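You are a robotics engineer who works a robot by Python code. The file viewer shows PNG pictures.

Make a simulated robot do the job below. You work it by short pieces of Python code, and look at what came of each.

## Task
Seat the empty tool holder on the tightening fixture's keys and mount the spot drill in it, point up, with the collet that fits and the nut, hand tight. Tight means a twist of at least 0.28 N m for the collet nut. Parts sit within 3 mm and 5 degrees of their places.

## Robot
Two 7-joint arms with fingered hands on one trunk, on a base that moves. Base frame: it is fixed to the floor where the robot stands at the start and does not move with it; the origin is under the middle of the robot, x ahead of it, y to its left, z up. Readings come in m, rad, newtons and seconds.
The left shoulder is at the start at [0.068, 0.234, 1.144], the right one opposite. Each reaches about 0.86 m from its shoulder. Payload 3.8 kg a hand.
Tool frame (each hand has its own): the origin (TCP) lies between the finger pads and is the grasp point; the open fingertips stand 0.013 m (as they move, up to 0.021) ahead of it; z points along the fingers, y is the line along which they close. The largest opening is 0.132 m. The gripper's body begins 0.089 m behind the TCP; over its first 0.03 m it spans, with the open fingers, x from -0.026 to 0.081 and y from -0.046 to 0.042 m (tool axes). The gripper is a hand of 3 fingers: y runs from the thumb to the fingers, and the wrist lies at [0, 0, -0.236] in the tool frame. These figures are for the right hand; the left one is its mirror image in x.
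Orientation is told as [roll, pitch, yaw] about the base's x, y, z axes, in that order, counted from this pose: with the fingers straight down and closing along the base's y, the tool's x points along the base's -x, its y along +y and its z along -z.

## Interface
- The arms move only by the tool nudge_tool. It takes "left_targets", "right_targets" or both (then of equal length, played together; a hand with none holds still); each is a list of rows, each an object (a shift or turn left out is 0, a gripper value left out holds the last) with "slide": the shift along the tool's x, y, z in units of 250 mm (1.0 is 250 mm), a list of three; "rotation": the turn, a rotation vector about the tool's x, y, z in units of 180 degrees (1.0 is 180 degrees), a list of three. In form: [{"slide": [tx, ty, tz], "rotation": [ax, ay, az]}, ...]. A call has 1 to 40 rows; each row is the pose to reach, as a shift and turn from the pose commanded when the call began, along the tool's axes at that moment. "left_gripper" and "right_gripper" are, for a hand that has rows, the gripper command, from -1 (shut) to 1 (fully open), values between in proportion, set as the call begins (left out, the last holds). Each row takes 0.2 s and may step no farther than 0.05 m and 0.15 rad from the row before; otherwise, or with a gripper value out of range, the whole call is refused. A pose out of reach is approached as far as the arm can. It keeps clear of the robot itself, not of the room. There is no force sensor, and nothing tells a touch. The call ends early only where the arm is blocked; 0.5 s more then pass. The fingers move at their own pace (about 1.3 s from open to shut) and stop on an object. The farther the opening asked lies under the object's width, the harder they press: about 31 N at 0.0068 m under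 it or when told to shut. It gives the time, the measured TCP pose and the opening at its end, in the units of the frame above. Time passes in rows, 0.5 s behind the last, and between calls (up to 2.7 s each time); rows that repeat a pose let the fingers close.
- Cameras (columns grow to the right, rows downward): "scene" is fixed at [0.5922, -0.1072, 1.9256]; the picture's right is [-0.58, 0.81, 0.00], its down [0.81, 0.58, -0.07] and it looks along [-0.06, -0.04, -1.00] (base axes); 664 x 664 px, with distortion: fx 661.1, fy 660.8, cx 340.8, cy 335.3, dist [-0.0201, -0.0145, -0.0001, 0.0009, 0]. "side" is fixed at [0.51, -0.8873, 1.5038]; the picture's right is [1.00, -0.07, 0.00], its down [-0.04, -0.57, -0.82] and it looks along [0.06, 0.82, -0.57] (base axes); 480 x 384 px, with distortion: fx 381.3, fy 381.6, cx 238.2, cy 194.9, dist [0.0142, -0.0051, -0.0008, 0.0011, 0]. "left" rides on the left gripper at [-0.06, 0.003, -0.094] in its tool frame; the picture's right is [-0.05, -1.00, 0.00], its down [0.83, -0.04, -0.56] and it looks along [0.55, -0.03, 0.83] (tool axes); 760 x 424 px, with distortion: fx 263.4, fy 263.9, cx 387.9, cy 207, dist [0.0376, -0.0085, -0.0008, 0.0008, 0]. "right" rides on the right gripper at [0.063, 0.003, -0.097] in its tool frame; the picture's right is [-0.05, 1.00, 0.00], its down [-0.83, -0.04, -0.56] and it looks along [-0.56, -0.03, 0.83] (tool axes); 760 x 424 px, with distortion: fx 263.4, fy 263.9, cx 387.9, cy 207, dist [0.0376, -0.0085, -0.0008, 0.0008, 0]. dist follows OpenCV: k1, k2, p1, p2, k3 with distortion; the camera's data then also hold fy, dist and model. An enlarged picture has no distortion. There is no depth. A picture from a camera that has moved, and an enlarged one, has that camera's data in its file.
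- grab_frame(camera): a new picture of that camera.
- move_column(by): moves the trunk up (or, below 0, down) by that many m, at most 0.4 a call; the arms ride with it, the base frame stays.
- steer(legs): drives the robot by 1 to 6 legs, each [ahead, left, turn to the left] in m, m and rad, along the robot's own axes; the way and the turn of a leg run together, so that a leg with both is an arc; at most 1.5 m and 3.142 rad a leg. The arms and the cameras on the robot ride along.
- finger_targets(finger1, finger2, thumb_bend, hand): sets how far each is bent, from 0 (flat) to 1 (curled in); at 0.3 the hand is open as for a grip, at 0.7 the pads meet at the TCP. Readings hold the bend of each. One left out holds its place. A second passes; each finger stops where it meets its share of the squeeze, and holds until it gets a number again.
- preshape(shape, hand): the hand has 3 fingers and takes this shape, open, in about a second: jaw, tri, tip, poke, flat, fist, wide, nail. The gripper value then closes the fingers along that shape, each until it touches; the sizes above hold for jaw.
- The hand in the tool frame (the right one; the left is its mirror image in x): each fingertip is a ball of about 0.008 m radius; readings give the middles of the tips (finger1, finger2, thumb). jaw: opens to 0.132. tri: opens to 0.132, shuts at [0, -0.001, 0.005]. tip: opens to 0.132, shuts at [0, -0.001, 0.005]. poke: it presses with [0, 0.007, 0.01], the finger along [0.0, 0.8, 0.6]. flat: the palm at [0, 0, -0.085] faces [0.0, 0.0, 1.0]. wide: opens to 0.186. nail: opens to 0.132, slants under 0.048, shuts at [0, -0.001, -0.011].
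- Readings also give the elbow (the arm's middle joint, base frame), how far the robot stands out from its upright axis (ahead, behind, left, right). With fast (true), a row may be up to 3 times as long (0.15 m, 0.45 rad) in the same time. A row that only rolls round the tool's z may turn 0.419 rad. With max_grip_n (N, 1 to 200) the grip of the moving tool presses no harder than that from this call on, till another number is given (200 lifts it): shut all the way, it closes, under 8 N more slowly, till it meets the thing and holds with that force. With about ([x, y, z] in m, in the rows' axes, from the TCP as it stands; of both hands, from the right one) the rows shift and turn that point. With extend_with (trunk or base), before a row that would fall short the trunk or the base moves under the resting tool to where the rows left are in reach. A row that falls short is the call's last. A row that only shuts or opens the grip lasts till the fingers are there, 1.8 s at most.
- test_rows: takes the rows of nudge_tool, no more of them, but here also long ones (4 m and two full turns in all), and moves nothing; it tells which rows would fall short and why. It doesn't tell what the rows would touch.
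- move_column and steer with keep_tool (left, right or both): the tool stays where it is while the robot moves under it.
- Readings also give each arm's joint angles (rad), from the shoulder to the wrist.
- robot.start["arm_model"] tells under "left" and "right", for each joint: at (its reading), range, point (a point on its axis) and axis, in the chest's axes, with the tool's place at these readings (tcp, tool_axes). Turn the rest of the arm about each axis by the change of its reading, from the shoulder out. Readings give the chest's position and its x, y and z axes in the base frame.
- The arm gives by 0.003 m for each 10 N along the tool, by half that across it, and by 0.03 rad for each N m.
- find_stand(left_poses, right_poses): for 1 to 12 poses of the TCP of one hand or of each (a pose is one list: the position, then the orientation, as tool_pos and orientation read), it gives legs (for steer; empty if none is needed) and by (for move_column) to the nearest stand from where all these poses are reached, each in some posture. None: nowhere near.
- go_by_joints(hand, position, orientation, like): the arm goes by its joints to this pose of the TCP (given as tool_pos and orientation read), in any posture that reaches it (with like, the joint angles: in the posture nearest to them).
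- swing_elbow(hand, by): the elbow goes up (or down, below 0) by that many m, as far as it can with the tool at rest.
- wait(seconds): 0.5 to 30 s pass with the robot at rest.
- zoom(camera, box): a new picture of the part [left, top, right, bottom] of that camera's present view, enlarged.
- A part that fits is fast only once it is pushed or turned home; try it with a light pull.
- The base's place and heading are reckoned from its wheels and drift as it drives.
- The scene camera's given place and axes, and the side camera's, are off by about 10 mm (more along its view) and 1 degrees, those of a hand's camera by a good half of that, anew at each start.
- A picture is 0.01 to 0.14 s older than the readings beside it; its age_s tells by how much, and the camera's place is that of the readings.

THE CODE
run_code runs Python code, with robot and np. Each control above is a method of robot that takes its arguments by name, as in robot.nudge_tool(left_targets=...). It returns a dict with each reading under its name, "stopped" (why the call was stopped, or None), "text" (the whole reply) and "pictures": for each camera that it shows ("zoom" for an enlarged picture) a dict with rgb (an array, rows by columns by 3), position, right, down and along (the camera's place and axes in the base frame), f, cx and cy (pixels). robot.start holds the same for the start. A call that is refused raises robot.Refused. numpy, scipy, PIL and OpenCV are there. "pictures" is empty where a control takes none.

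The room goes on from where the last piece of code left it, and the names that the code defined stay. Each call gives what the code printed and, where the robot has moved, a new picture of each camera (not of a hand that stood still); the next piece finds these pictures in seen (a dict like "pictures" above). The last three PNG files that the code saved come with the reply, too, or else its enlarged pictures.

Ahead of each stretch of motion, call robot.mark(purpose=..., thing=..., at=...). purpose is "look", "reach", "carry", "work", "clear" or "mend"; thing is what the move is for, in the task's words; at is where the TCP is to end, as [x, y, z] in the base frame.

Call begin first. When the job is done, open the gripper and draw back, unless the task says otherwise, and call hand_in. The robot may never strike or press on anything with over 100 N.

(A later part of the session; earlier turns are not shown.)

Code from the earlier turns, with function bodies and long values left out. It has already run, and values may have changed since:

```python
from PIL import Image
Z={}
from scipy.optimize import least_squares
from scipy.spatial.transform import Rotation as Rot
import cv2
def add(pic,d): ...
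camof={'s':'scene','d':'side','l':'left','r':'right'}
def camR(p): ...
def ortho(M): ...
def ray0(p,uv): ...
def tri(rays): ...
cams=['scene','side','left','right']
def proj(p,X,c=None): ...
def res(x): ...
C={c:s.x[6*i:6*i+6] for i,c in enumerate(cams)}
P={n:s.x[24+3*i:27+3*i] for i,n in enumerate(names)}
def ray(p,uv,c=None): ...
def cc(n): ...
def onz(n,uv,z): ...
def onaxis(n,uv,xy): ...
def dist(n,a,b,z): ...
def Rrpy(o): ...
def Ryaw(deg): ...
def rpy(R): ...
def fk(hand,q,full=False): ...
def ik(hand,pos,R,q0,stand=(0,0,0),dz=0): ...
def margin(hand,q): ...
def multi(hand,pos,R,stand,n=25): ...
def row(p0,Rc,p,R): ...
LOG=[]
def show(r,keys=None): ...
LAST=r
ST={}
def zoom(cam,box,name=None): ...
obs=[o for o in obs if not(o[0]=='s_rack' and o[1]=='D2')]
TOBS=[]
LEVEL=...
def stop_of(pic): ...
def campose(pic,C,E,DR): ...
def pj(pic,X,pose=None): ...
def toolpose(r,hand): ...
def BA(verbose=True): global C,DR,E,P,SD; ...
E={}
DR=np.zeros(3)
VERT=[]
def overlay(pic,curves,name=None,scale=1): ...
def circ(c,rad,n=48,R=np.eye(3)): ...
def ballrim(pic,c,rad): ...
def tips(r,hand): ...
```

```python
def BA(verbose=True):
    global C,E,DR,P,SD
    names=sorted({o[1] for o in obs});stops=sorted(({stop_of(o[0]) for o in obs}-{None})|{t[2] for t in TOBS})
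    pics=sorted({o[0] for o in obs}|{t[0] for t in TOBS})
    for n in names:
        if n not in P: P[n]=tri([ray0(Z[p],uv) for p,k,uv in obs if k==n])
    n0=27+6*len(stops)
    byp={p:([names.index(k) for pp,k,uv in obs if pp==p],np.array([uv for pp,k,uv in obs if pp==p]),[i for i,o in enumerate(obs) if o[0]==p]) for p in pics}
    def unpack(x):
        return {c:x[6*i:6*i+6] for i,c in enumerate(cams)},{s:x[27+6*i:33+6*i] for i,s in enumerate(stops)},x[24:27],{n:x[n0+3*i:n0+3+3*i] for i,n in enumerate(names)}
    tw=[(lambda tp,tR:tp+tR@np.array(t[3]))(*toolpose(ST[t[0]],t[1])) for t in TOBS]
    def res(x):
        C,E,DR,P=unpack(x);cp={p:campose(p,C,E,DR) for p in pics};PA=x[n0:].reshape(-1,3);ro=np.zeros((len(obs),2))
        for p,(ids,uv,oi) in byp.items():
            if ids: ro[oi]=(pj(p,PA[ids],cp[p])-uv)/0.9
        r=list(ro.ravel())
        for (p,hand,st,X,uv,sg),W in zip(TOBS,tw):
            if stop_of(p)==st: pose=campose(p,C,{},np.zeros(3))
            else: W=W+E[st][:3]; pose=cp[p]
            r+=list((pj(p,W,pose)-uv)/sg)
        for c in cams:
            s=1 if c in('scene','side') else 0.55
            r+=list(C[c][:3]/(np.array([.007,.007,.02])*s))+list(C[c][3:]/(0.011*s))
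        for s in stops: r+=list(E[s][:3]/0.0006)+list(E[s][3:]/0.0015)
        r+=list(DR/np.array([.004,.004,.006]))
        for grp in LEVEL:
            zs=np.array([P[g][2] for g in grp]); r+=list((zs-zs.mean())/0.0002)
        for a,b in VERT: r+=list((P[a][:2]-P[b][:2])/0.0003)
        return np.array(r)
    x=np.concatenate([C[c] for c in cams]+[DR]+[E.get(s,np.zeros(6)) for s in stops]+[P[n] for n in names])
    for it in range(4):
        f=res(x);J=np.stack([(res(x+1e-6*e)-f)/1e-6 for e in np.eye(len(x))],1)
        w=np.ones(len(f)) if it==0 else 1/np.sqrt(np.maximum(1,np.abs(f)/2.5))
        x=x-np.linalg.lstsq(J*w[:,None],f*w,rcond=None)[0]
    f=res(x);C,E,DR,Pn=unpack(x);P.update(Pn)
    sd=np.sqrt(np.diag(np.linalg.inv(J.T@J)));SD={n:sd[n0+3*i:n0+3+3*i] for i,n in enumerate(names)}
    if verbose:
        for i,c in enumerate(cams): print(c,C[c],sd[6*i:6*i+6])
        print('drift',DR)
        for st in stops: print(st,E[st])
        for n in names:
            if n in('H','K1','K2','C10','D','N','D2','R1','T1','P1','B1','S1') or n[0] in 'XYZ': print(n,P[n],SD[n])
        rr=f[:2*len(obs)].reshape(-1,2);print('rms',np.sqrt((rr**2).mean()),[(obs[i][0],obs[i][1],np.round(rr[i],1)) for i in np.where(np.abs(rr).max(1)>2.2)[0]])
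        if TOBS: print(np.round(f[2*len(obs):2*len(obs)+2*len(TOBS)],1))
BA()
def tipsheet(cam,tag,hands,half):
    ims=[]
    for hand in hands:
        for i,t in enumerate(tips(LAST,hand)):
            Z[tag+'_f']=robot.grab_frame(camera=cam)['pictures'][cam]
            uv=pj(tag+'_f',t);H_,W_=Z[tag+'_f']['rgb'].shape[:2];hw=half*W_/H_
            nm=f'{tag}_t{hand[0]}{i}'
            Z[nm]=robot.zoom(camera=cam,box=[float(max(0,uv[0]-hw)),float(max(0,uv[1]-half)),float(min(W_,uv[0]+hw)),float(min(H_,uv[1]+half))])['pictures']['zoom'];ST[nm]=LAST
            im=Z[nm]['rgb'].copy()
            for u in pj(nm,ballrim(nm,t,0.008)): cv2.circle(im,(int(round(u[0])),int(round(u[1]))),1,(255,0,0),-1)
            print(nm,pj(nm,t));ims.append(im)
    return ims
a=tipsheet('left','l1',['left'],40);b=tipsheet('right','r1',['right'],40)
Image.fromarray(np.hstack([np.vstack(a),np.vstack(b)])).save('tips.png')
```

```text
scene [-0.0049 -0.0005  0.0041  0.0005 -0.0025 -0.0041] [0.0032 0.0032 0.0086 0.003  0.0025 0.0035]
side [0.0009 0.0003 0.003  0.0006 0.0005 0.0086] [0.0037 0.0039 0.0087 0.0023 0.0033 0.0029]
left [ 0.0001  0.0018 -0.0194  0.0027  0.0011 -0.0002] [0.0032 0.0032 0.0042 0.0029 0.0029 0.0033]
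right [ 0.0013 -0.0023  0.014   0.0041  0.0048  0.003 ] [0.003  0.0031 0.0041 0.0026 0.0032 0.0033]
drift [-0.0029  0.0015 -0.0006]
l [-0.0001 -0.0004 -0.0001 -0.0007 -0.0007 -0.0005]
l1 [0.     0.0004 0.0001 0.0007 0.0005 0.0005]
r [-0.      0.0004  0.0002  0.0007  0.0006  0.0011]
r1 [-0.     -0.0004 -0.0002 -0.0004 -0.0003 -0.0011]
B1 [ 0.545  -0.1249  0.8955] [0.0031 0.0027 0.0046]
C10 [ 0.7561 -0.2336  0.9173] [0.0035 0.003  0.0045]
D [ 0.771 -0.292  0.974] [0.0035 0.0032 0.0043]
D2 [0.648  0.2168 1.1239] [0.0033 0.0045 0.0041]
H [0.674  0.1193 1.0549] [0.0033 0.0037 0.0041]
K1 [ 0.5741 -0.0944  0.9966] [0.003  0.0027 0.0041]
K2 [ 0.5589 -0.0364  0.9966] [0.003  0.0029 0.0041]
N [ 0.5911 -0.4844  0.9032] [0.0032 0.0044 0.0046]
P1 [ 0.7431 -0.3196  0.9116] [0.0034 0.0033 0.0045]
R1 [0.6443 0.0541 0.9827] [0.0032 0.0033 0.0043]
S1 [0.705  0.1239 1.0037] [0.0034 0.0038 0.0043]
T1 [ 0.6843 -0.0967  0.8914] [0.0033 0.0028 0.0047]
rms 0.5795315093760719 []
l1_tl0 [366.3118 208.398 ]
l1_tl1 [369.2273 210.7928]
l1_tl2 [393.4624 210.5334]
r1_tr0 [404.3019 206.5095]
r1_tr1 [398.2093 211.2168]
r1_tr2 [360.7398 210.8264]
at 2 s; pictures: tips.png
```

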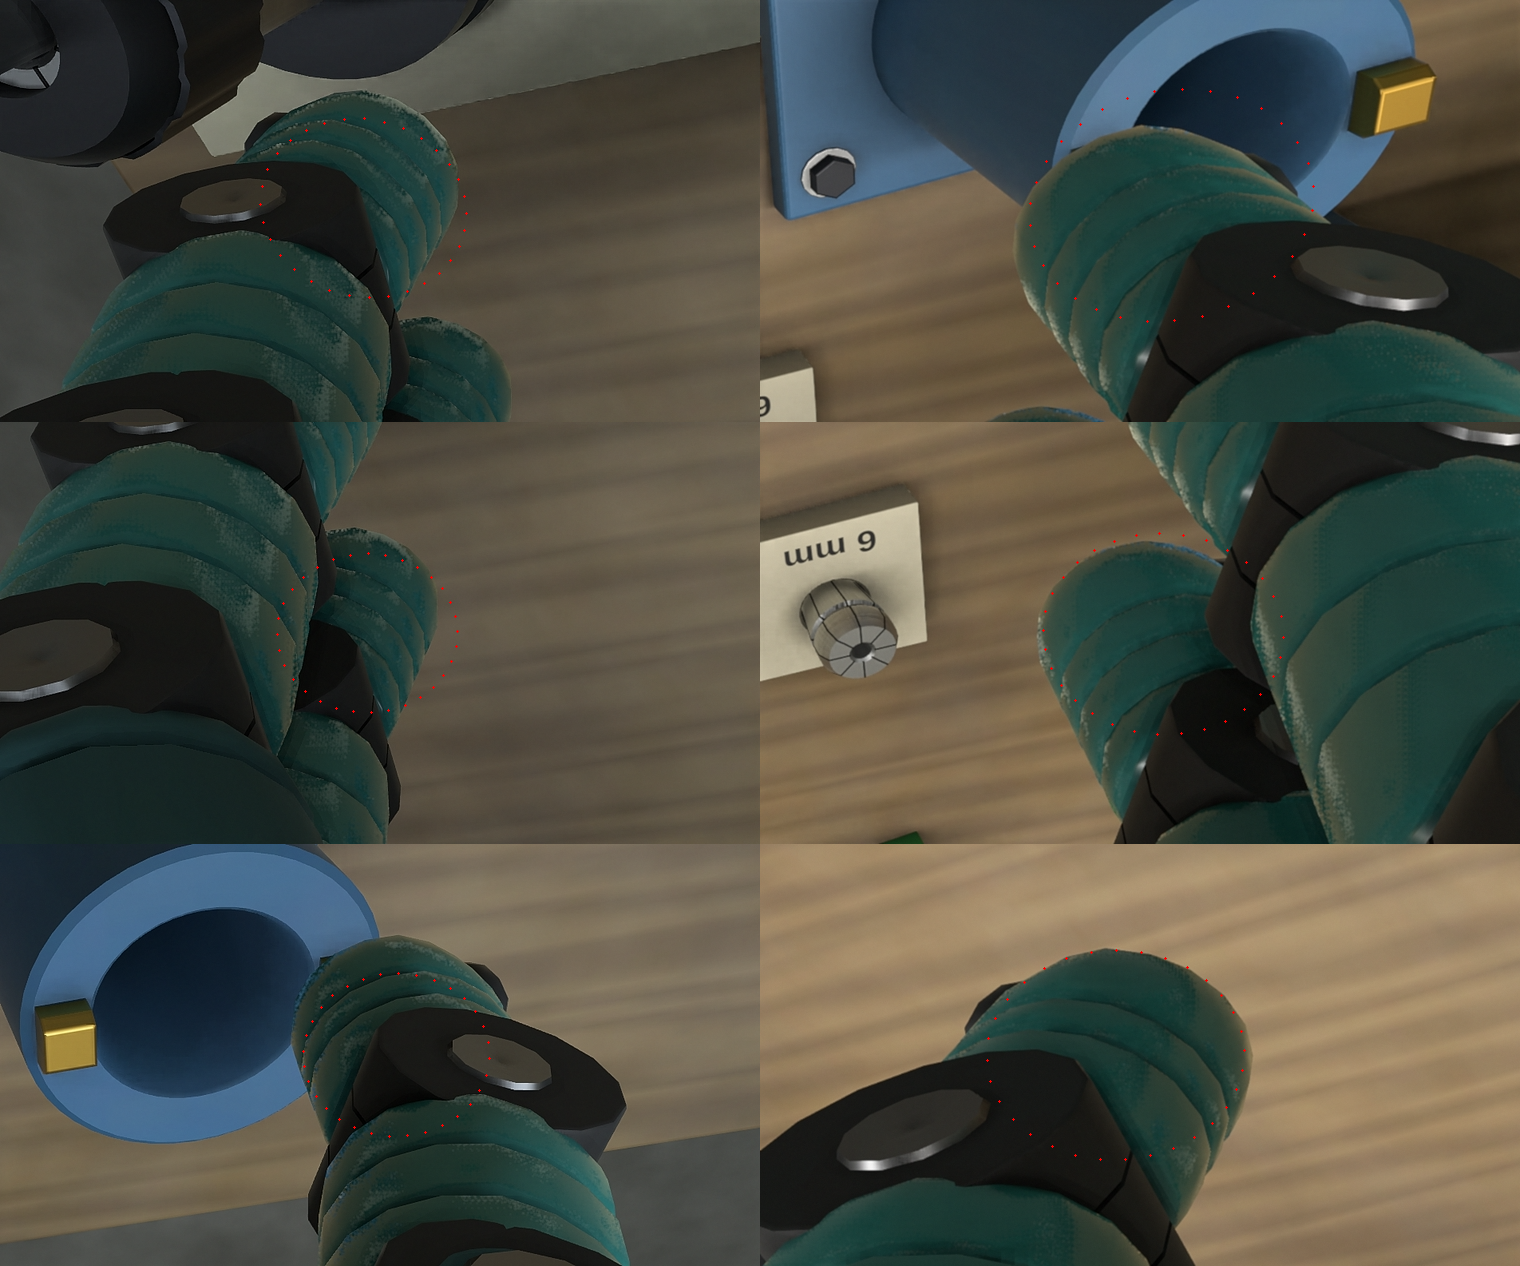

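```python
TL=[[-0.012,0.0745,0.005],[0.012,0.0745,0.005],[0,-0.075,0.004]];TR=[[0.012,0.074,0.005],[-0.012,0.074,0.005],[0,-0.075,0.004]]
for i,uv in enumerate([(362,184),(355,189),(393,177)]): TOBS.append((f'l1_tl{i}','left','l1',TL[i],np.array(uv,float),12.))
for i,uv in enumerate([(394,237),(396,219),(364,211)]): TOBS.append((f'r1_tr{i}','right','r1',TR[i],np.array(uv,float),12.))
TOBS.append(('d1_tips','right','r1',TR[2],np.array((133.5,341.)),np.array([1.5,5])))
TOBS.append(('d1_tips','right','r1',TR[1],np.array((160,198.)),np.array([1.5,4])))
TOBS.append(('d1_tips','left','l1',TL[2],np.array((360,144.)),np.array([1.2,4])))
TOBS.append(('d1_tips','left','l1',TL[1],np.array((319,70.)),np.array([1.2,3])))
BA()
from scipy.interpolate import CubicSpline
CMD={h:[np.array(LAST[h+'_tool_pos']),Ryaw(0)] for h in('left','right')}
YAW={'left':0.0,'right':0.0}
def fillet(pts,rad):
    pts=[np.array(p,float) for p in pts];out=[pts[0]]
    for i in range(1,len(pts)-1):
        a,b,c=pts[i-1],pts[i],pts[i+1];la=np.linalg.norm((b-a)[:3]);lc=np.linalg.norm((c-b)[:3])
        rr=rad[i-1] if np.ndim(rad) else rad
        pa=b+(a-b)*min(rr/la,0.5);pc=b+(c-b)*min(rr/lc,0.5)
        for t in np.linspace(0,1,12): out.append((1-t)**2*pa+2*t*(1-t)*b+t*t*pc)
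    out.append(pts[-1]);return np.array(out)
def plan(hand,wps,v=0.035,w=7.5,rad=0.03,n=None,ease=2):
    # wps: [x,y,z,yaw_deg]; v m per row, w deg per row
    path=fillet([list(CMD[hand][0])+[YAW[hand]]]+list(wps),rad)
    dd=np.diff(path,axis=0);sl=np.maximum(np.linalg.norm(dd[:,:3],axis=1)/v,np.abs(dd[:,3])/w)+1e-9;S=np.concatenate([[0],np.cumsum(sl)])
    N=n or int(np.ceil(S[-1]+ease))
    k=np.arange(N)+0.5;sp=np.minimum(1,np.minimum(k,N-k)/max(ease,1e-6));u=np.cumsum(sp)/sp.sum()*S[-1]
    return np.stack([np.interp(u,S,path[:,j]) for j in range(4)],1)
TILT={'left':np.eye(3),'right':np.eye(3)}
def rows_of(hand,tr): return [row(CMD[hand][0],CMD[hand][1],t[:3],TILT[hand]@Ryaw(t[3])) for t in tr]
def run(left=None,right=None,lg=None,rg=None,test=False,quiet=False,**kw):
    global LAST
    T={h:np.array(t) for h,t in(('left',left),('right',right)) if t is not None}
    N=max(len(t) for t in T.values())
    for h in T: T[h]=np.vstack([T[h]]+[T[h][-1:]]*(N-len(T[h])))
    a={h+'_targets':rows_of(h,T[h]) for h in T}
    if test: print(robot.test_rows(**a)['text']);return
    if lg is not None: a['left_gripper']=float(lg)
    if rg is not None: a['right_gripper']=float(rg)
    r=robot.nudge_tool(**a,**kw);LAST=r;LOG.append(r)
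    for h in T:
        CMD[h]=[T[h][-1,:3].copy(),TILT[h]@Ryaw(T[h][-1,3])];YAW[h]=T[h][-1,3]
        if not quiet:
            print(h,'cmd',CMD[h][0],round(YAW[h],2),'meas',r[h+'_tool_pos'],np.round(np.degrees(r[h+'_orientation']),2),'gap',r[h+'_finger_gap'],'tips',r[h+'_fingertips'],'bend',r[h+'_bend'],'q',r[h+'_joint angles'])
    if r['stopped'] or not quiet: print('stopped:',r['stopped'],'clock',r['clock'])
    return r
def hold(hand,n=1): return np.array([list(CMD[hand][0])+[YAW[hand]]]*n)
def gv(gap): return gap/0.066-1
S_dir=np.degrees(np.arctan2(*((P['S2']+P['S3'])/2-P['H'])[1::-1]));K_dir=np.degrees(np.arctan2(*(P['K1']-P['K2'])[1::-1]))
print(S_dir,K_dir)
H=P['H']
tr=plan('left',[[H[0],H[1],1.125,S_dir],[H[0],H[1],1.088,S_dir]],n=8,ease=3)
print(tr)
robot.mark(purpose='reach',thing='empty tool holder',at=[float(H[0]),float(H[1]),1.037])
run(left=tr,lg=gv(0.058));
```

```text
scene [-0.004  -0.0016  0.004   0.001  -0.0026 -0.0078] [0.0022 0.0022 0.002  0.0025 0.0024 0.002 ]
side [ 0.0021  0.0008  0.0028  0.0008 -0.0027  0.0066] [0.0017 0.0019 0.0027 0.0019 0.002  0.0023]
left [-0.0005  0.0038 -0.018   0.0023  0.0032 -0.0029] [0.0008 0.0007 0.0008 0.0027 0.0023 0.0023]
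right [ 0.0009 -0.003   0.0134  0.0044  0.0062 -0.0002] [0.0007 0.0006 0.0007 0.0023 0.0024 0.0022]
drift [-0.0031  0.001  -0.0006]
l [-0.     -0.0004 -0.0001 -0.0007 -0.0007 -0.0004]
l1 [0.0001 0.0004 0.0001 0.0008 0.0006 0.0008]
r [-0.0001  0.0004  0.0002  0.0008  0.0006  0.0011]
r1 [-0.0001 -0.0004 -0.0002 -0.0004 -0.0003 -0.001 ]
B1 [ 0.5432 -0.1251  0.8954] [0.0008 0.0008 0.0012]
C10 [ 0.7546 -0.2331  0.9171] [0.001  0.0009 0.0013]
D [ 0.7699 -0.2914  0.9738] [0.0011 0.001  0.0012]
D2 [0.6449 0.2172 1.1237] [0.0009 0.0014 0.0011]
H [0.6713 0.1197 1.0548] [0.0008 0.001  0.0011]
K1 [ 0.5721 -0.0946  0.9965] [0.0007 0.0008 0.001 ]
K2 [ 0.5567 -0.0365  0.9965] [0.0007 0.0008 0.001 ]
N [ 0.5906 -0.4846  0.9031] [0.0011 0.0014 0.0013]
P1 [ 0.742  -0.3192  0.9114] [0.0011 0.0011 0.0013]
R1 [0.6418 0.0543 0.9826] [0.0008 0.0009 0.0012]
S1 [0.7022 0.1243 1.0035] [0.0008 0.001  0.0014]
T1 [ 0.6823 -0.0964  0.8912] [0.0009 0.0009 0.0014]
rms 0.5807970066673072 []
[-0.1 -0.8 -0.1 -0.   0.3  0.8  0.1 -0.4 -0.   0.1 -0.   0.4  1.   0.7 -0.9  0.1 -0.4 -0.1 -0.3  0.3]
-6.687247038976922 -75.1289205490473
[[ 0.6456  0.0653  1.1358 -0.327 ]
 [ 0.6496  0.0737  1.1342 -1.3081]
 [ 0.6562  0.0877  1.1314 -2.9431]
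 [ 0.664   0.1042  1.127  -4.8781]
 [ 0.6703  0.1175  1.1159 -6.4371]
 [ 0.6713  0.1197  1.1006 -6.6872]
 [ 0.6713  0.1197  1.0911 -6.6872]
 [ 0.6713  0.1197  1.088  -6.6872]]
left cmd [0.6713 0.1197 1.088 ] -6.69 meas [0.6715, 0.1185, 1.0883] [-0.29  0.06 -6.53] gap 0.0495 tips [[-0.0123, 0.0313, 0.0051], [0.0117, 0.0325, 0.0051], [-0.0003, -0.0325, 0.0045]] bend [0.55, 0.55, 0.55] q [2.171, 1.054, -1.361, 1.496, -1.215, 1.742, -0.733]
stopped: None clock 4.1
at 4 s; pictures: scene, left, side
```

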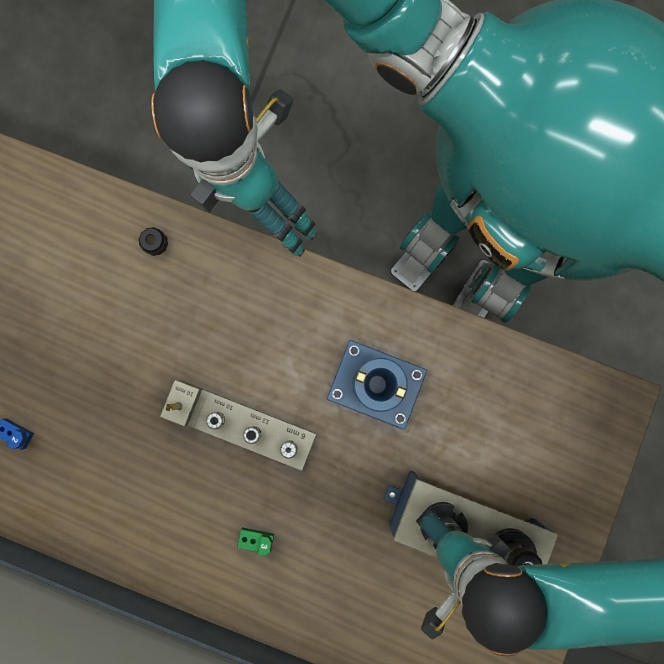

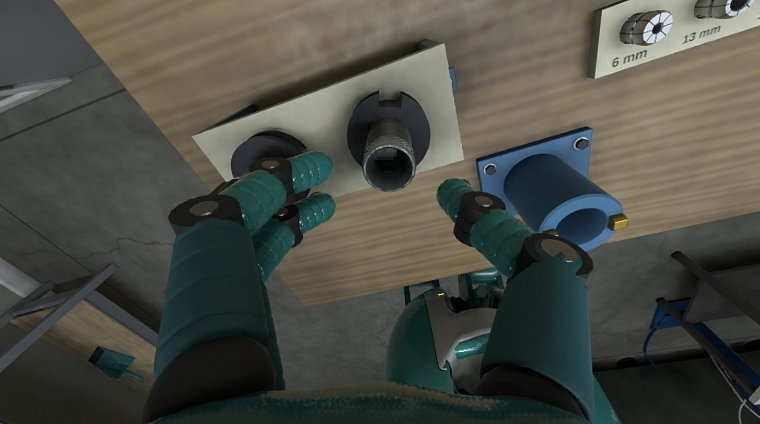

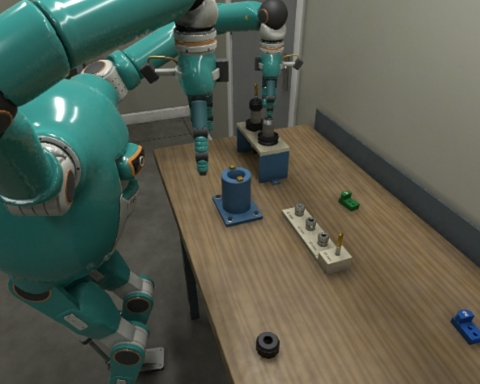

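```python
zoom('left',[280,35,560,200],'l2_hold');zoom('left',[460,115,680,255],'l2_fix');zoom('left',[570,0,760,106],'l2_tray');
```

```text
at 4 s; pictures: l2_hold.png, l2_fix.png, l2_tray.png
```

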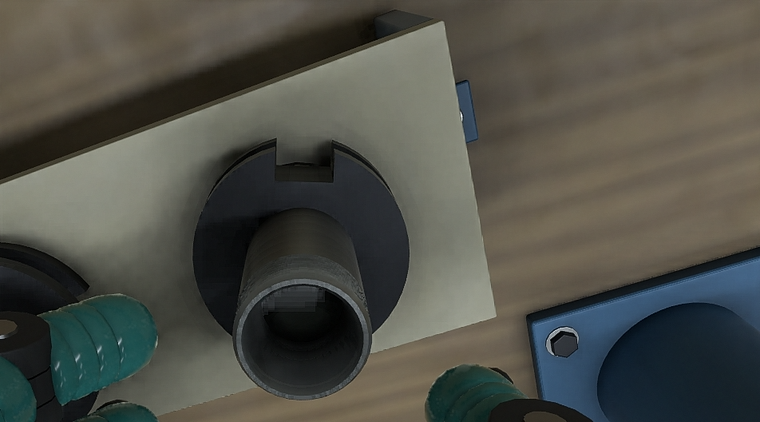

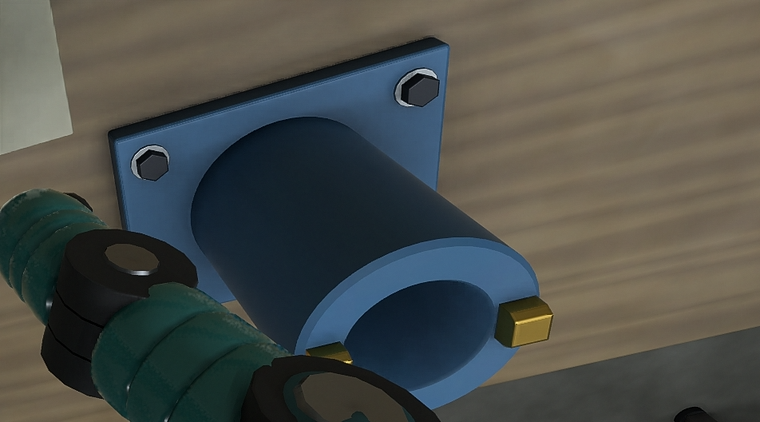

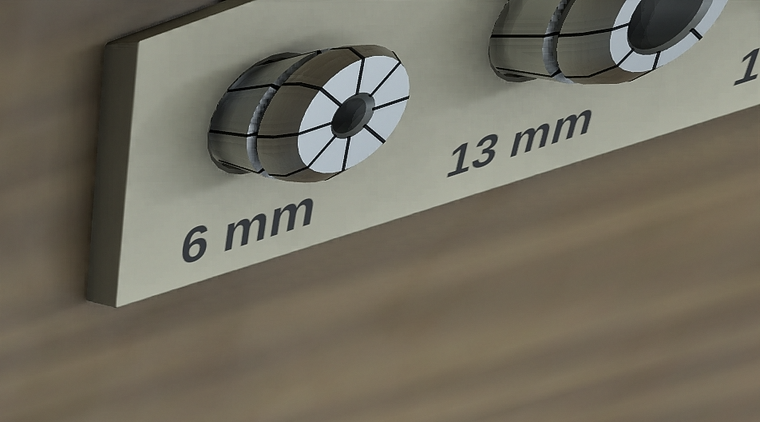

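```python
new={'l2_hold':dict(H=(302.5,342),R1=(496,317),R2=(444,21),S1=(276,146),S2=(275,180),S3=(332,182),S4=(333,147)),
'l2_fix':dict(B4=(423,90),B3=(153,165),K1=(532,329)),
'l2_tray':dict(C6=(353,116),T1=(117,306),T2=(139,41))}
for p,dct in new.items():
    for k,v in dct.items(): print(p,k,pj(p,P[k])-v)
    add(p,dct)
BA()
def ang(v): return np.degrees(np.arctan2(v[1],v[0]))
print(ang((P['S2']+P['S3'])/2-P['H']),ang((P['S1']+P['S4'])/2-P['H']),ang(P['S4']-P['S5']),ang(P['S2']-P['S3'])-90,ang(P['S1']-P['S4'])-90,ang(P['K1']-P['K2']))
H=P['H'];zf=P['S1'][2]
overlay('l2_hold',[(circ(H,0.0152),(255,0,0)),(circ([H[0],H[1],zf],0.0315),(255,0,0)),(circ([H[0],H[1],zf],0.015),(0,255,0))],scale=2)
overlay('d_hold',[(circ(H,0.0152),(255,0,0)),(circ([H[0],H[1],zf],0.0315),(255,0,0)),(circ([H[0],H[1],zf],0.015),(0,255,0)),(circ([H[0],H[1],P['R1'][2]],0.0315),(0,255,255))],scale=2)
```

```text
l2_hold H [-1.64   -3.6808]
l2_hold R1 [-0.2057 -0.8337]
l2_hold R2 [-1.871   2.5309]
l2_hold S1 [-0.0565  6.4632]
l2_hold S2 [0.2619 1.6727]
l2_hold S3 [ 2.1659 -0.9417]
l2_hold S4 [2.2138 8.0064]
l2_fix B4 [-4.3946  0.0031]
l2_fix B3 [-1.2406  0.2352]
l2_fix K1 [-2.8844 -1.3572]
l2_tray C6 [-10.3524   1.2063]
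l2_tray T1 [-6.4281  1.4506]
l2_tray T2 [-5.0069  2.774 ]
scene [-0.0033 -0.0027  0.0042 -0.0005 -0.0035 -0.0076] [0.0022 0.0021 0.0019 0.0023 0.0023 0.0019]
side [ 0.0014  0.0009  0.0034  0.0014 -0.0016  0.0053] [0.0016 0.0018 0.0026 0.0019 0.0019 0.0021]
left [-0.0003  0.0039 -0.0179  0.0029  0.0027 -0.0035] [0.0007 0.0006 0.0007 0.0024 0.0021 0.002 ]
right [ 0.0008 -0.0032  0.0134  0.0028  0.0067 -0.    ] [0.0007 0.0006 0.0007 0.0022 0.0023 0.0021]
drift [-0.0029  0.001  -0.0008]
l [ 0.     -0.0005 -0.     -0.0009 -0.001  -0.0004]
l1 [ 0.0003  0.0004  0.0008  0.0004 -0.0001  0.0005]
l2 [-0.0002 -0.     -0.0007  0.0006  0.0008  0.0005]
r [-0.0001  0.0005  0.0001  0.0008  0.0006  0.0013]
r1 [-0.     -0.0004 -0.0001 -0.0004 -0.0004 -0.0012]
B1 [ 0.5437 -0.1251  0.896 ] [0.0008 0.0008 0.0011]
C10 [ 0.7549 -0.233   0.9182] [0.001  0.0009 0.0012]
D [ 0.77   -0.2913  0.9747] [0.001  0.0009 0.0011]
D2 [0.6452 0.2171 1.1243] [0.0008 0.0012 0.0011]
H [0.6715 0.1193 1.0561] [0.0007 0.0008 0.001 ]
K1 [ 0.5725 -0.0945  0.9969] [0.0006 0.0007 0.0009]
K2 [ 0.5571 -0.0365  0.9969] [0.0006 0.0007 0.0009]
N [ 0.591  -0.4842  0.9037] [0.001  0.0014 0.0012]
P1 [ 0.7423 -0.3189  0.9124] [0.001  0.001  0.0012]
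R1 [0.6422 0.0544 0.9833] [0.0007 0.0007 0.0011]
S1 [0.7028 0.1245 1.0026] [0.0007 0.0008 0.0012]
T1 [ 0.6828 -0.0965  0.8921] [0.0008 0.0008 0.0012]
rms 0.8005313592229275 [('l2_hold', 'S1', array([-1. ,  3.4])), ('l2_hold', 'S3', array([ 1.1, -2.8])), ('l2_hold', 'S4', array([1.1, 5.2]))]
[-0.2 -0.8 -0.2  0.   0.2  0.9  0.1 -0.4 -0.1  0.  -0.1  0.3  1.   0.7 -0.9  0.2 -0.3 -0.1 -0.3  0.3]
-5.225857916579074 -5.132397169038357 -4.6692102259424395 -3.194095567315557 -5.710308165717578 -75.12561259338658
at 4 s; pictures: l2_hold_o.png, d_hold_o.png
```

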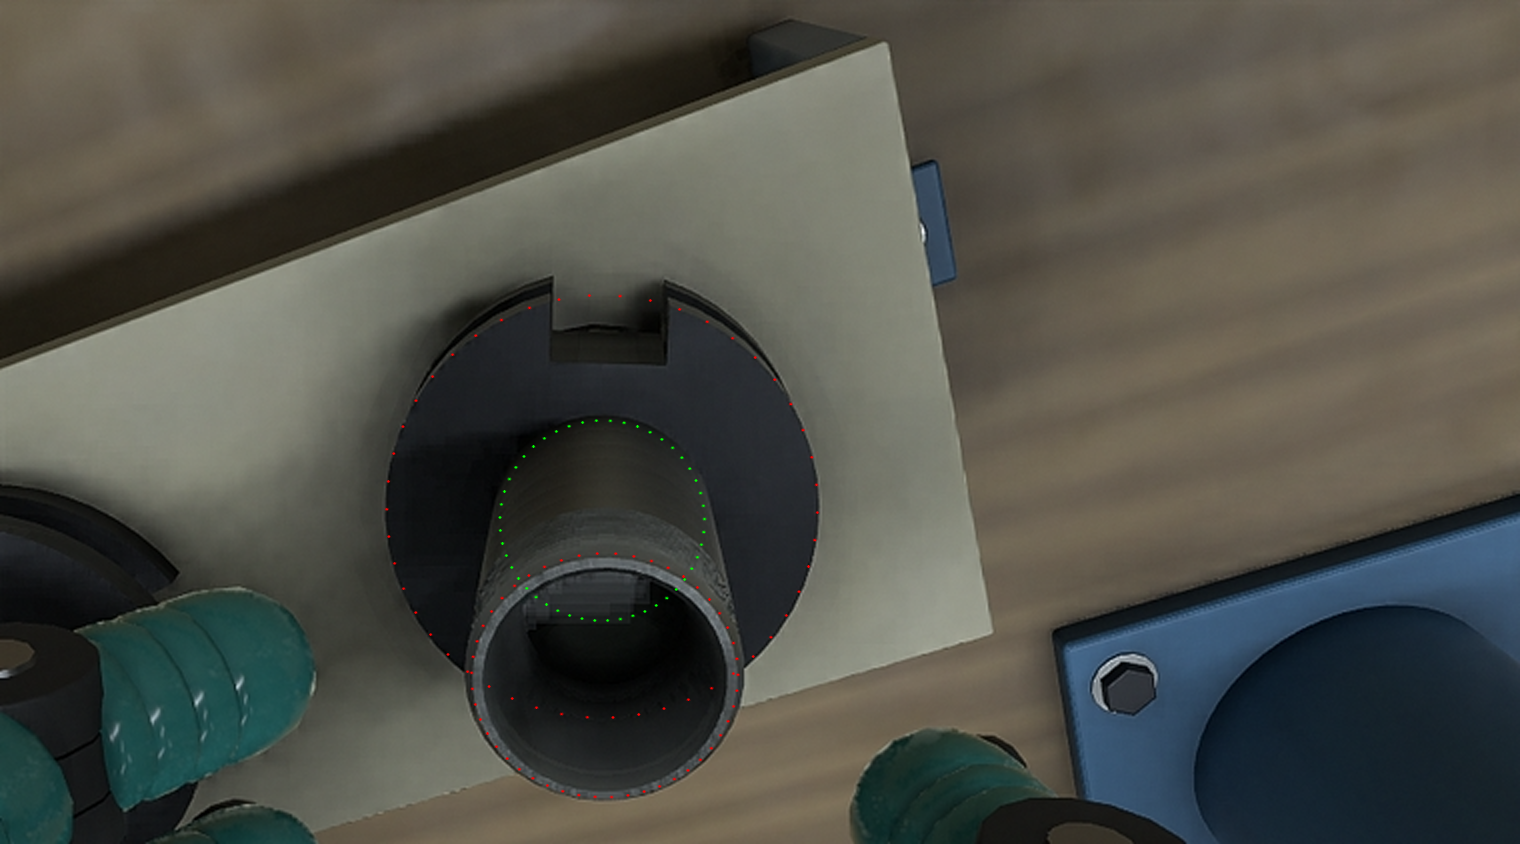

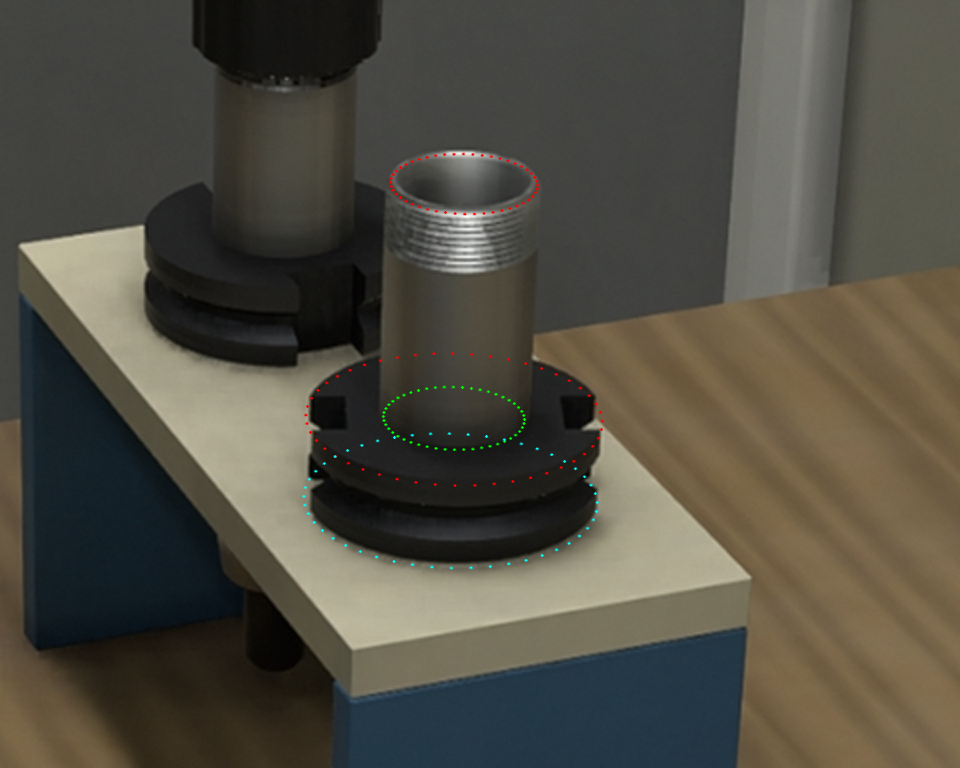

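```python
def setobs(p,k,uv):
    global obs
    obs=[o for o in obs if not(o[0]==p and o[1]==k)]
    if uv is not None: add(p,{k:uv})
setobs('l2_hold','S1',(276,151));setobs('l2_hold','S4',(333,154));BA(False)
print(P['H'],P['S1'])
run(left=plan('left',[[0.6712,0.1187,1.037,-5.3]],n=5,ease=2.5))
run(left=hold('left',1),lg=-1);
zoom('left',[240,60,560,300],'l3_hold');zoom('side',[225,85,315,160],'d3_hold');
```

```text
[0.6713 0.1194 1.0558] [0.7024 0.1245 1.0031]
left cmd [0.6712 0.1187 1.037 ] -5.3 meas [0.6721, 0.119, 1.0374] [-0.11  0.   -5.27] gap 0.0577 tips [[-0.0115, 0.0372, 0.0047], [0.0122, 0.0373, 0.0054], [0.0003, -0.0383, 0.0038]] bend [0.53, 0.53, 0.52] q [2.087, 1.063, -1.379, 1.576, -1.267, 1.649, -0.682]
stopped: None clock 5.6
left cmd [0.6712 0.1187 1.037 ] -5.3 meas [0.6723, 0.1191, 1.0371] [-0.11  0.   -5.27] gap 0.0236 tips [[-0.0118, 0.0164, 0.006], [0.0117, 0.0174, 0.0051], [-0.0003, -0.0223, 0.0042]] bend [0.65, 0.64, 0.61] q [2.086, 1.063, -1.379, 1.576, -1.267, 1.649, -0.682]
stopped: None clock 7.5
at 8 s; pictures: scene, left, side, l3_hold.png, d3_hold.png
```

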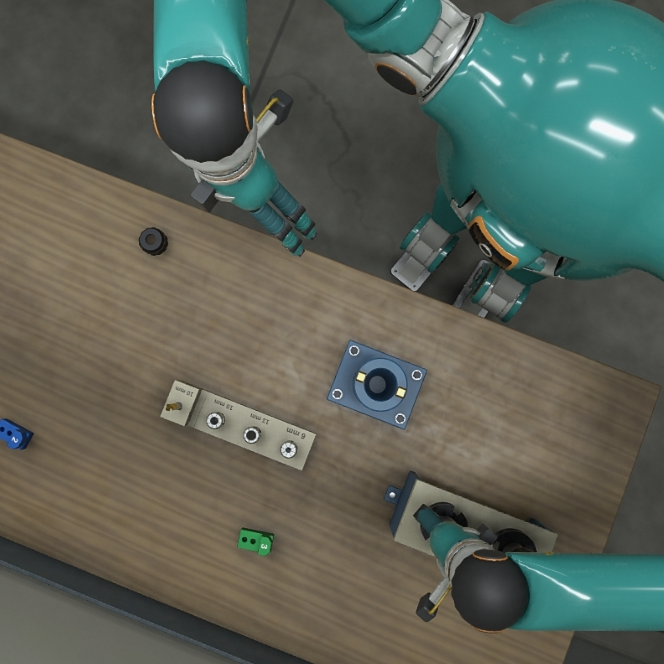

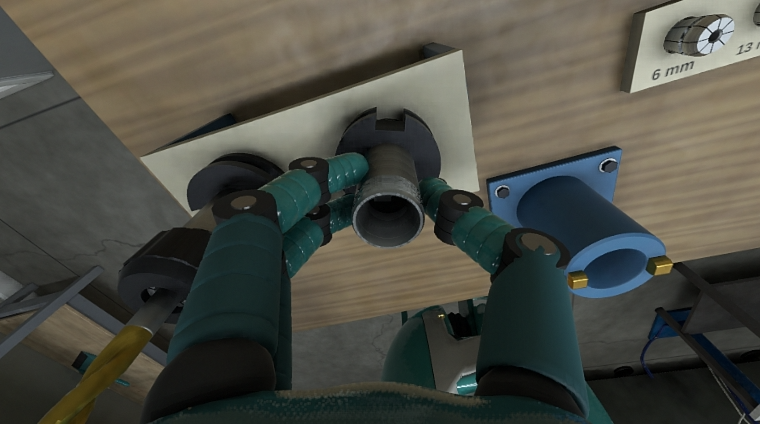

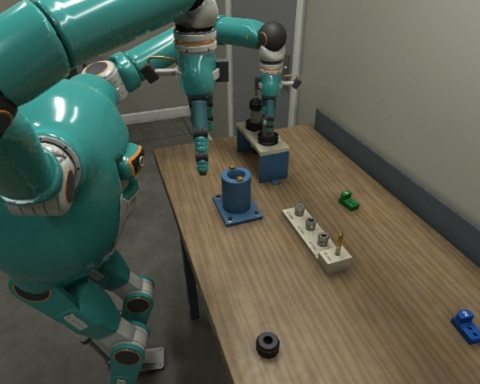

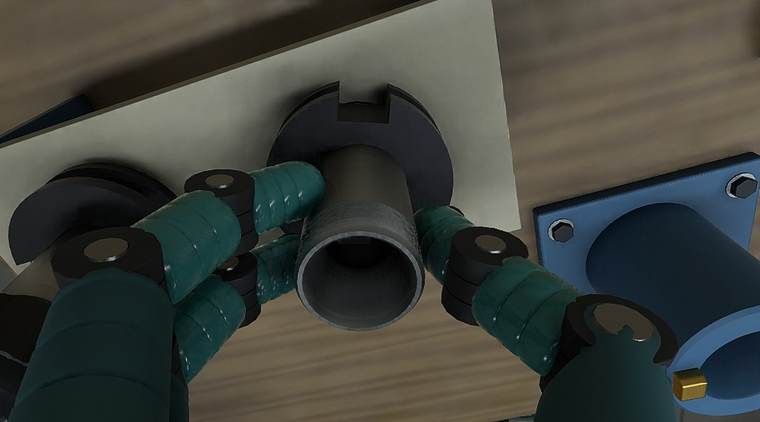

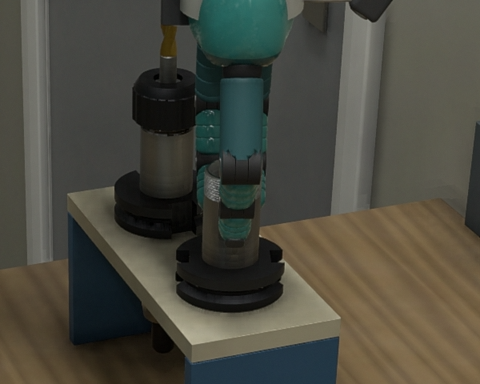

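```python
robot.mark(purpose='carry',thing='empty tool holder',at=[0.565,-0.0655,1.043])
run(left=plan('left',[[0.6708,0.1187,1.115,-5.3]],n=7,ease=3))
zoom('left',[240,60,560,300],'l4_hold');zoom('side',[225,70,315,160],'d4_hold');
```

```text
left cmd [0.6708 0.1187 1.115 ] -5.3 meas [0.6725, 0.1179, 1.116] [-0.06  0.11 -5.33] gap 0.023 tips [[-0.0118, 0.0162, 0.0049], [0.0117, 0.0174, 0.0051], [-0.0008, -0.0232, 0.0025]] bend [0.65, 0.64, 0.62] q [2.203, 1.035, -1.325, 1.438, -1.206, 1.81, -0.726]
stopped: None clock 9.4
at 9 s; pictures: scene, left, side, l4_hold.png, d4_hold.png
```

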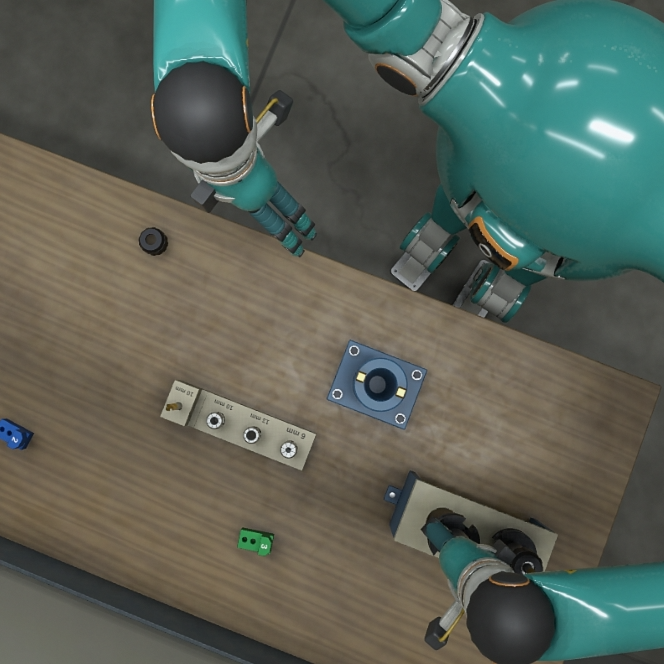

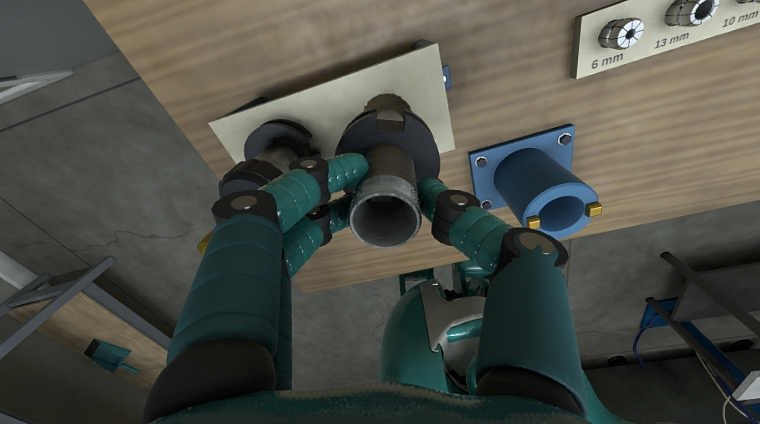

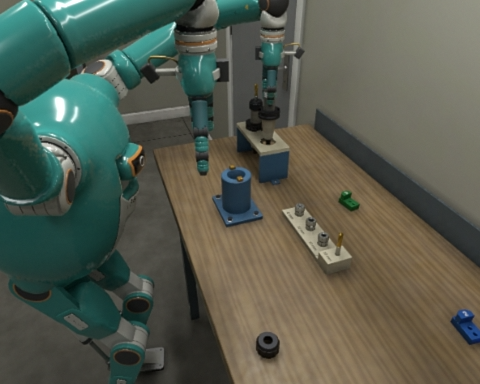

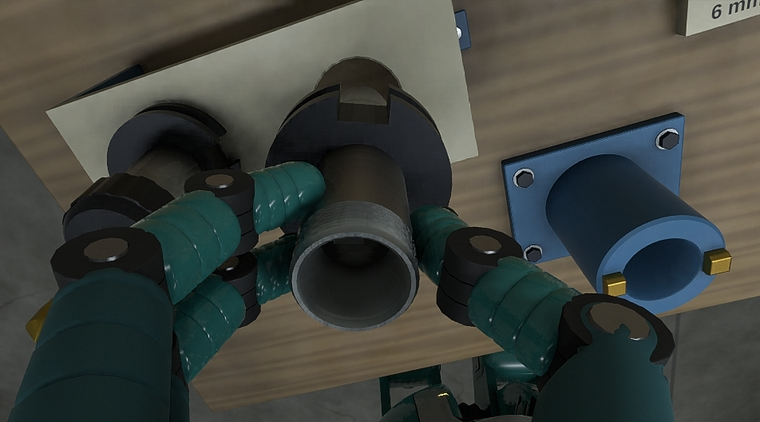

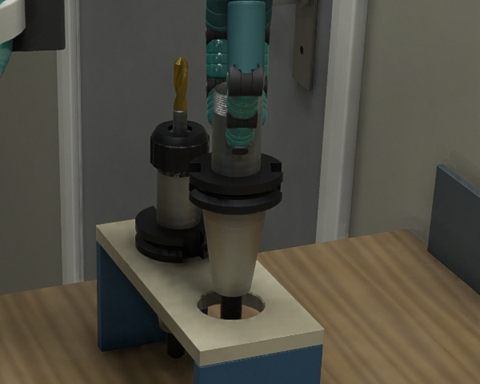

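```python
add('l4_hold',dict(R1=(478,156),R4=(47,112),B4=(670,139),B3=(525,179),B2=(533,254),K2=(615,289),K1=(720,265)))
add('l3_hold',dict(R1=(518,229),B4=(743,186),B3=(562,231),K2=(692,387)))
BA()
F=(P['K1']+P['K2'])/2
tp,tR=toolpose(ST['l3_hold'],'left');hin=tR.T@(P['H']-tp-E['l3'][:3]);print('holder top in tool',hin)
yw=-75.3
tgt=F[:2]-(Ryaw(yw)@np.array([hin[0],hin[1],0]))[:2]-np.array([0.001,-0.0002]);print(F,tgt)
tr=plan('left',[[0.6708,0.1187,1.172,-5.3],[tgt[0],tgt[1],1.172,yw],[tgt[0],tgt[1],1.078,yw]],v=0.024,w=7,rad=0.022,ease=3)
print(tr)
run(left=tr,test=True)
run(left=tr)
zoom('left',[240,60,560,300],'l5_hold');zoom('side',[195,120,285,200],'d5_hold');zoom('right',[520,70,700,190],'r5_hold');
```

```text
scene [-0.0033 -0.0022  0.0051  0.0004 -0.0033 -0.0086] [0.0021 0.002  0.0018 0.0022 0.0023 0.0018]
side [ 0.002   0.0005  0.0043  0.0011 -0.0027  0.0053] [0.0016 0.0018 0.0025 0.0018 0.0018 0.0021]
left [-0.0003  0.0037 -0.0179  0.0018  0.0023 -0.0034] [0.0007 0.0006 0.0007 0.0022 0.002  0.0019]
right [ 0.0008 -0.0031  0.0134  0.0034  0.0072 -0.0008] [0.0007 0.0006 0.0007 0.0022 0.0023 0.0021]
drift [-0.0031  0.0005 -0.0005]
l [-0.0001 -0.0005  0.     -0.001  -0.0008 -0.0005]
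l1 [-0.0003  0.0003  0.0005  0.0001  0.0002  0.0018]
l2 [-0.0005 -0.0003 -0.0007  0.0005  0.0012  0.0003]
l3 [ 0.0003  0.0002 -0.0001 -0.0003 -0.0002 -0.0011]
l4 [ 0.0007  0.0003  0.0002  0.0008 -0.0006 -0.0001]
r [-0.      0.0005  0.0002  0.0009  0.0005  0.0013]
r1 [-0.0001 -0.0004 -0.0001 -0.0004 -0.0003 -0.001 ]
B1 [ 0.5432 -0.1252  0.8963] [0.0007 0.0007 0.0011]
C10 [ 0.7542 -0.2328  0.9184] [0.0009 0.0008 0.0011]
D [ 0.7695 -0.291   0.9749] [0.0009 0.0009 0.0011]
D2 [0.6444 0.2167 1.1242] [0.0007 0.0011 0.001 ]
H [0.6707 0.1191 1.0559] [0.0006 0.0007 0.001 ]
K1 [ 0.572  -0.0946  0.9971] [0.0006 0.0007 0.0009]
K2 [ 0.5566 -0.0368  0.9971] [0.0006 0.0007 0.0009]
N [ 0.5908 -0.4839  0.9041] [0.001  0.0014 0.0012]
P1 [ 0.7417 -0.3187  0.9126] [0.001  0.001  0.0012]
R1 [0.6413 0.0542 0.9835] [0.0006 0.0007 0.001 ]
S1 [0.7018 0.1241 1.0031] [0.0006 0.0008 0.0011]
T1 [ 0.682  -0.0965  0.8924] [0.0007 0.0007 0.0012]
rms 0.6462564592170218 []
[-0.2 -0.8 -0.2 -0.   0.3  0.8  0.1 -0.4 -0.1  0.  -0.2  0.2  1.   0.8 -0.8  0.2 -0.3 -0.1 -0.2  0.3]
holder top in tool [ 0.0018 -0.0004 -0.0188]
[ 0.5643 -0.0657  0.9971] [ 0.5641 -0.0672]
[[  0.6708   0.1187   1.1189  -5.3   ]
 [  0.6708   0.1187   1.1305  -5.3   ]
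 [  0.6708   0.1187   1.1498  -5.3   ]
 [  0.666    0.1103   1.1695  -8.4688]
 [  0.6557   0.0923   1.172  -15.2373]
 [  0.6453   0.0743   1.172  -22.0059]
 [  0.635    0.0564   1.172  -28.7744]
 [  0.6247   0.0384   1.172  -35.543 ]
 [  0.6144   0.0204   1.172  -42.3116]
 [  0.6041   0.0025   1.172  -49.0801]
 [  0.5938  -0.0155   1.172  -55.8487]
 [  0.5834  -0.0335   1.172  -62.6172]
 [  0.5731  -0.0515   1.1718 -69.3858]
 [  0.5647  -0.0661   1.1591 -74.8871]
 [  0.5641  -0.0672   1.136  -75.3   ]
 [  0.5641  -0.0672   1.1128 -75.3   ]
 [  0.5641  -0.0672   1.0935 -75.3   ]
 [  0.5641  -0.0672   1.0819 -75.3   ]
 [  0.5641  -0.0672   1.078  -75.3   ]]
every row is in reach
left fingertips at the last pose, as now bent (base frame): [[0.583, -0.075, 1.073], [0.578, -0.052, 1.073], [0.543, -0.073, 1.075]]
left cmd [ 0.5641 -0.0672  1.078 ] -75.3 meas [0.5627, -0.0672, 1.0781] [ -0.23  -0.17 -75.17] gap 0.0224 tips [[-0.0118, 0.0162, 0.0049], [0.0117, 0.0174, 0.0051], [-0.0006, -0.0212, 0.0039]] bend [0.65, 0.65, 0.62] q [2.269, 0.689, -1.299, 1.641, -1.15, 1.649, -1.405]
stopped: None clock 14.3
at 14 s; pictures: scene, left, side, l5_hold.png, d5_hold.png, r5_hold.png
```

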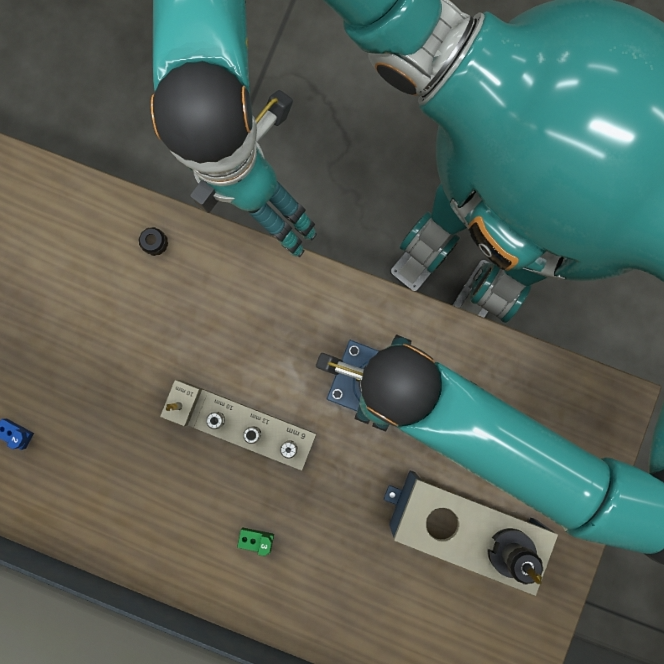

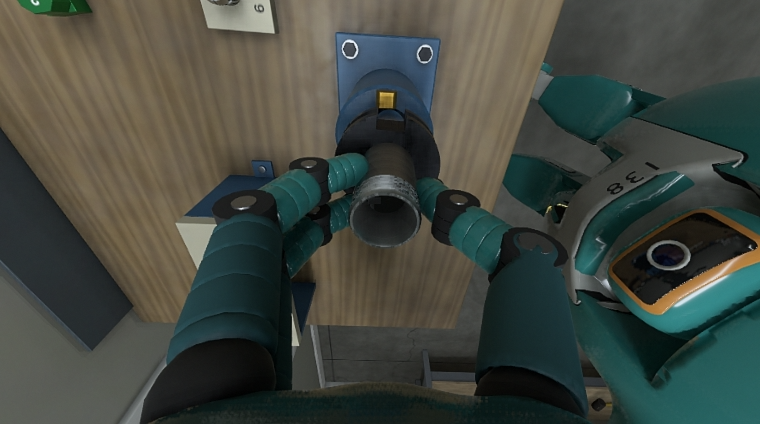

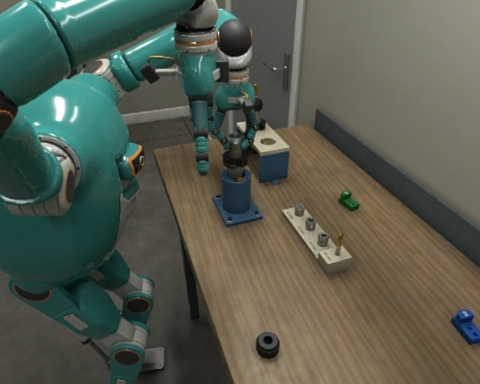

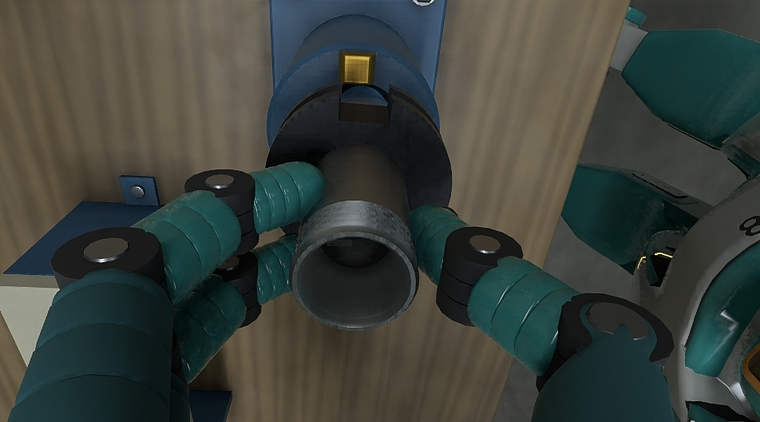

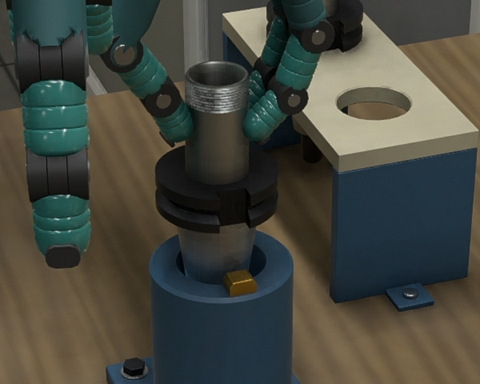

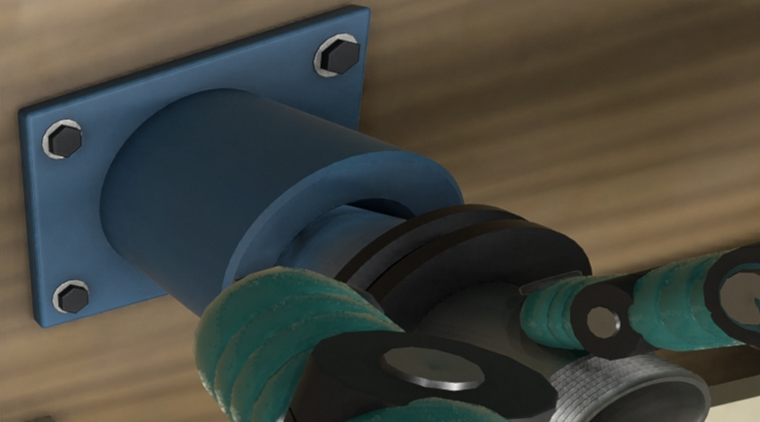

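```python
zoom('left',[300,25,480,145],'l5_key');zoom('side',[205,130,275,190],'d5_key');
for p in('l5_key',):
    for k in('B1','B4','K1'): print(k,pj(p,P[k]))
tp,tR=toolpose(LAST,'left')
hw=tp+tR@hin;print('holder top by rigid grasp',hw)
overlay('l5_key',[(circ(hw-[0,0,0.0528],0.0315),(255,0,0)),(circ([F[0],F[1],0.989],0.038),(0,255,0))],scale=2)
overlay('d5_key',[(circ(hw,0.0152),(255,0,0)),(circ(hw-[0,0,0.0528],0.0315),(255,0,0)),(circ([F[0],F[1],0.989],0.038),(0,255,0)),(circ([F[0],F[1],0.989],0.0237),(0,255,0))],scale=2)
```

```text
B1 [506.6332 104.8823]
B4 [239.6666  88.4912]
K1 [373.485  263.6643]
holder top by rigid grasp [ 0.5619 -0.0654  1.0969]
at 14 s; pictures: d5_key.png, l5_key_o.png, d5_key_o.png
```

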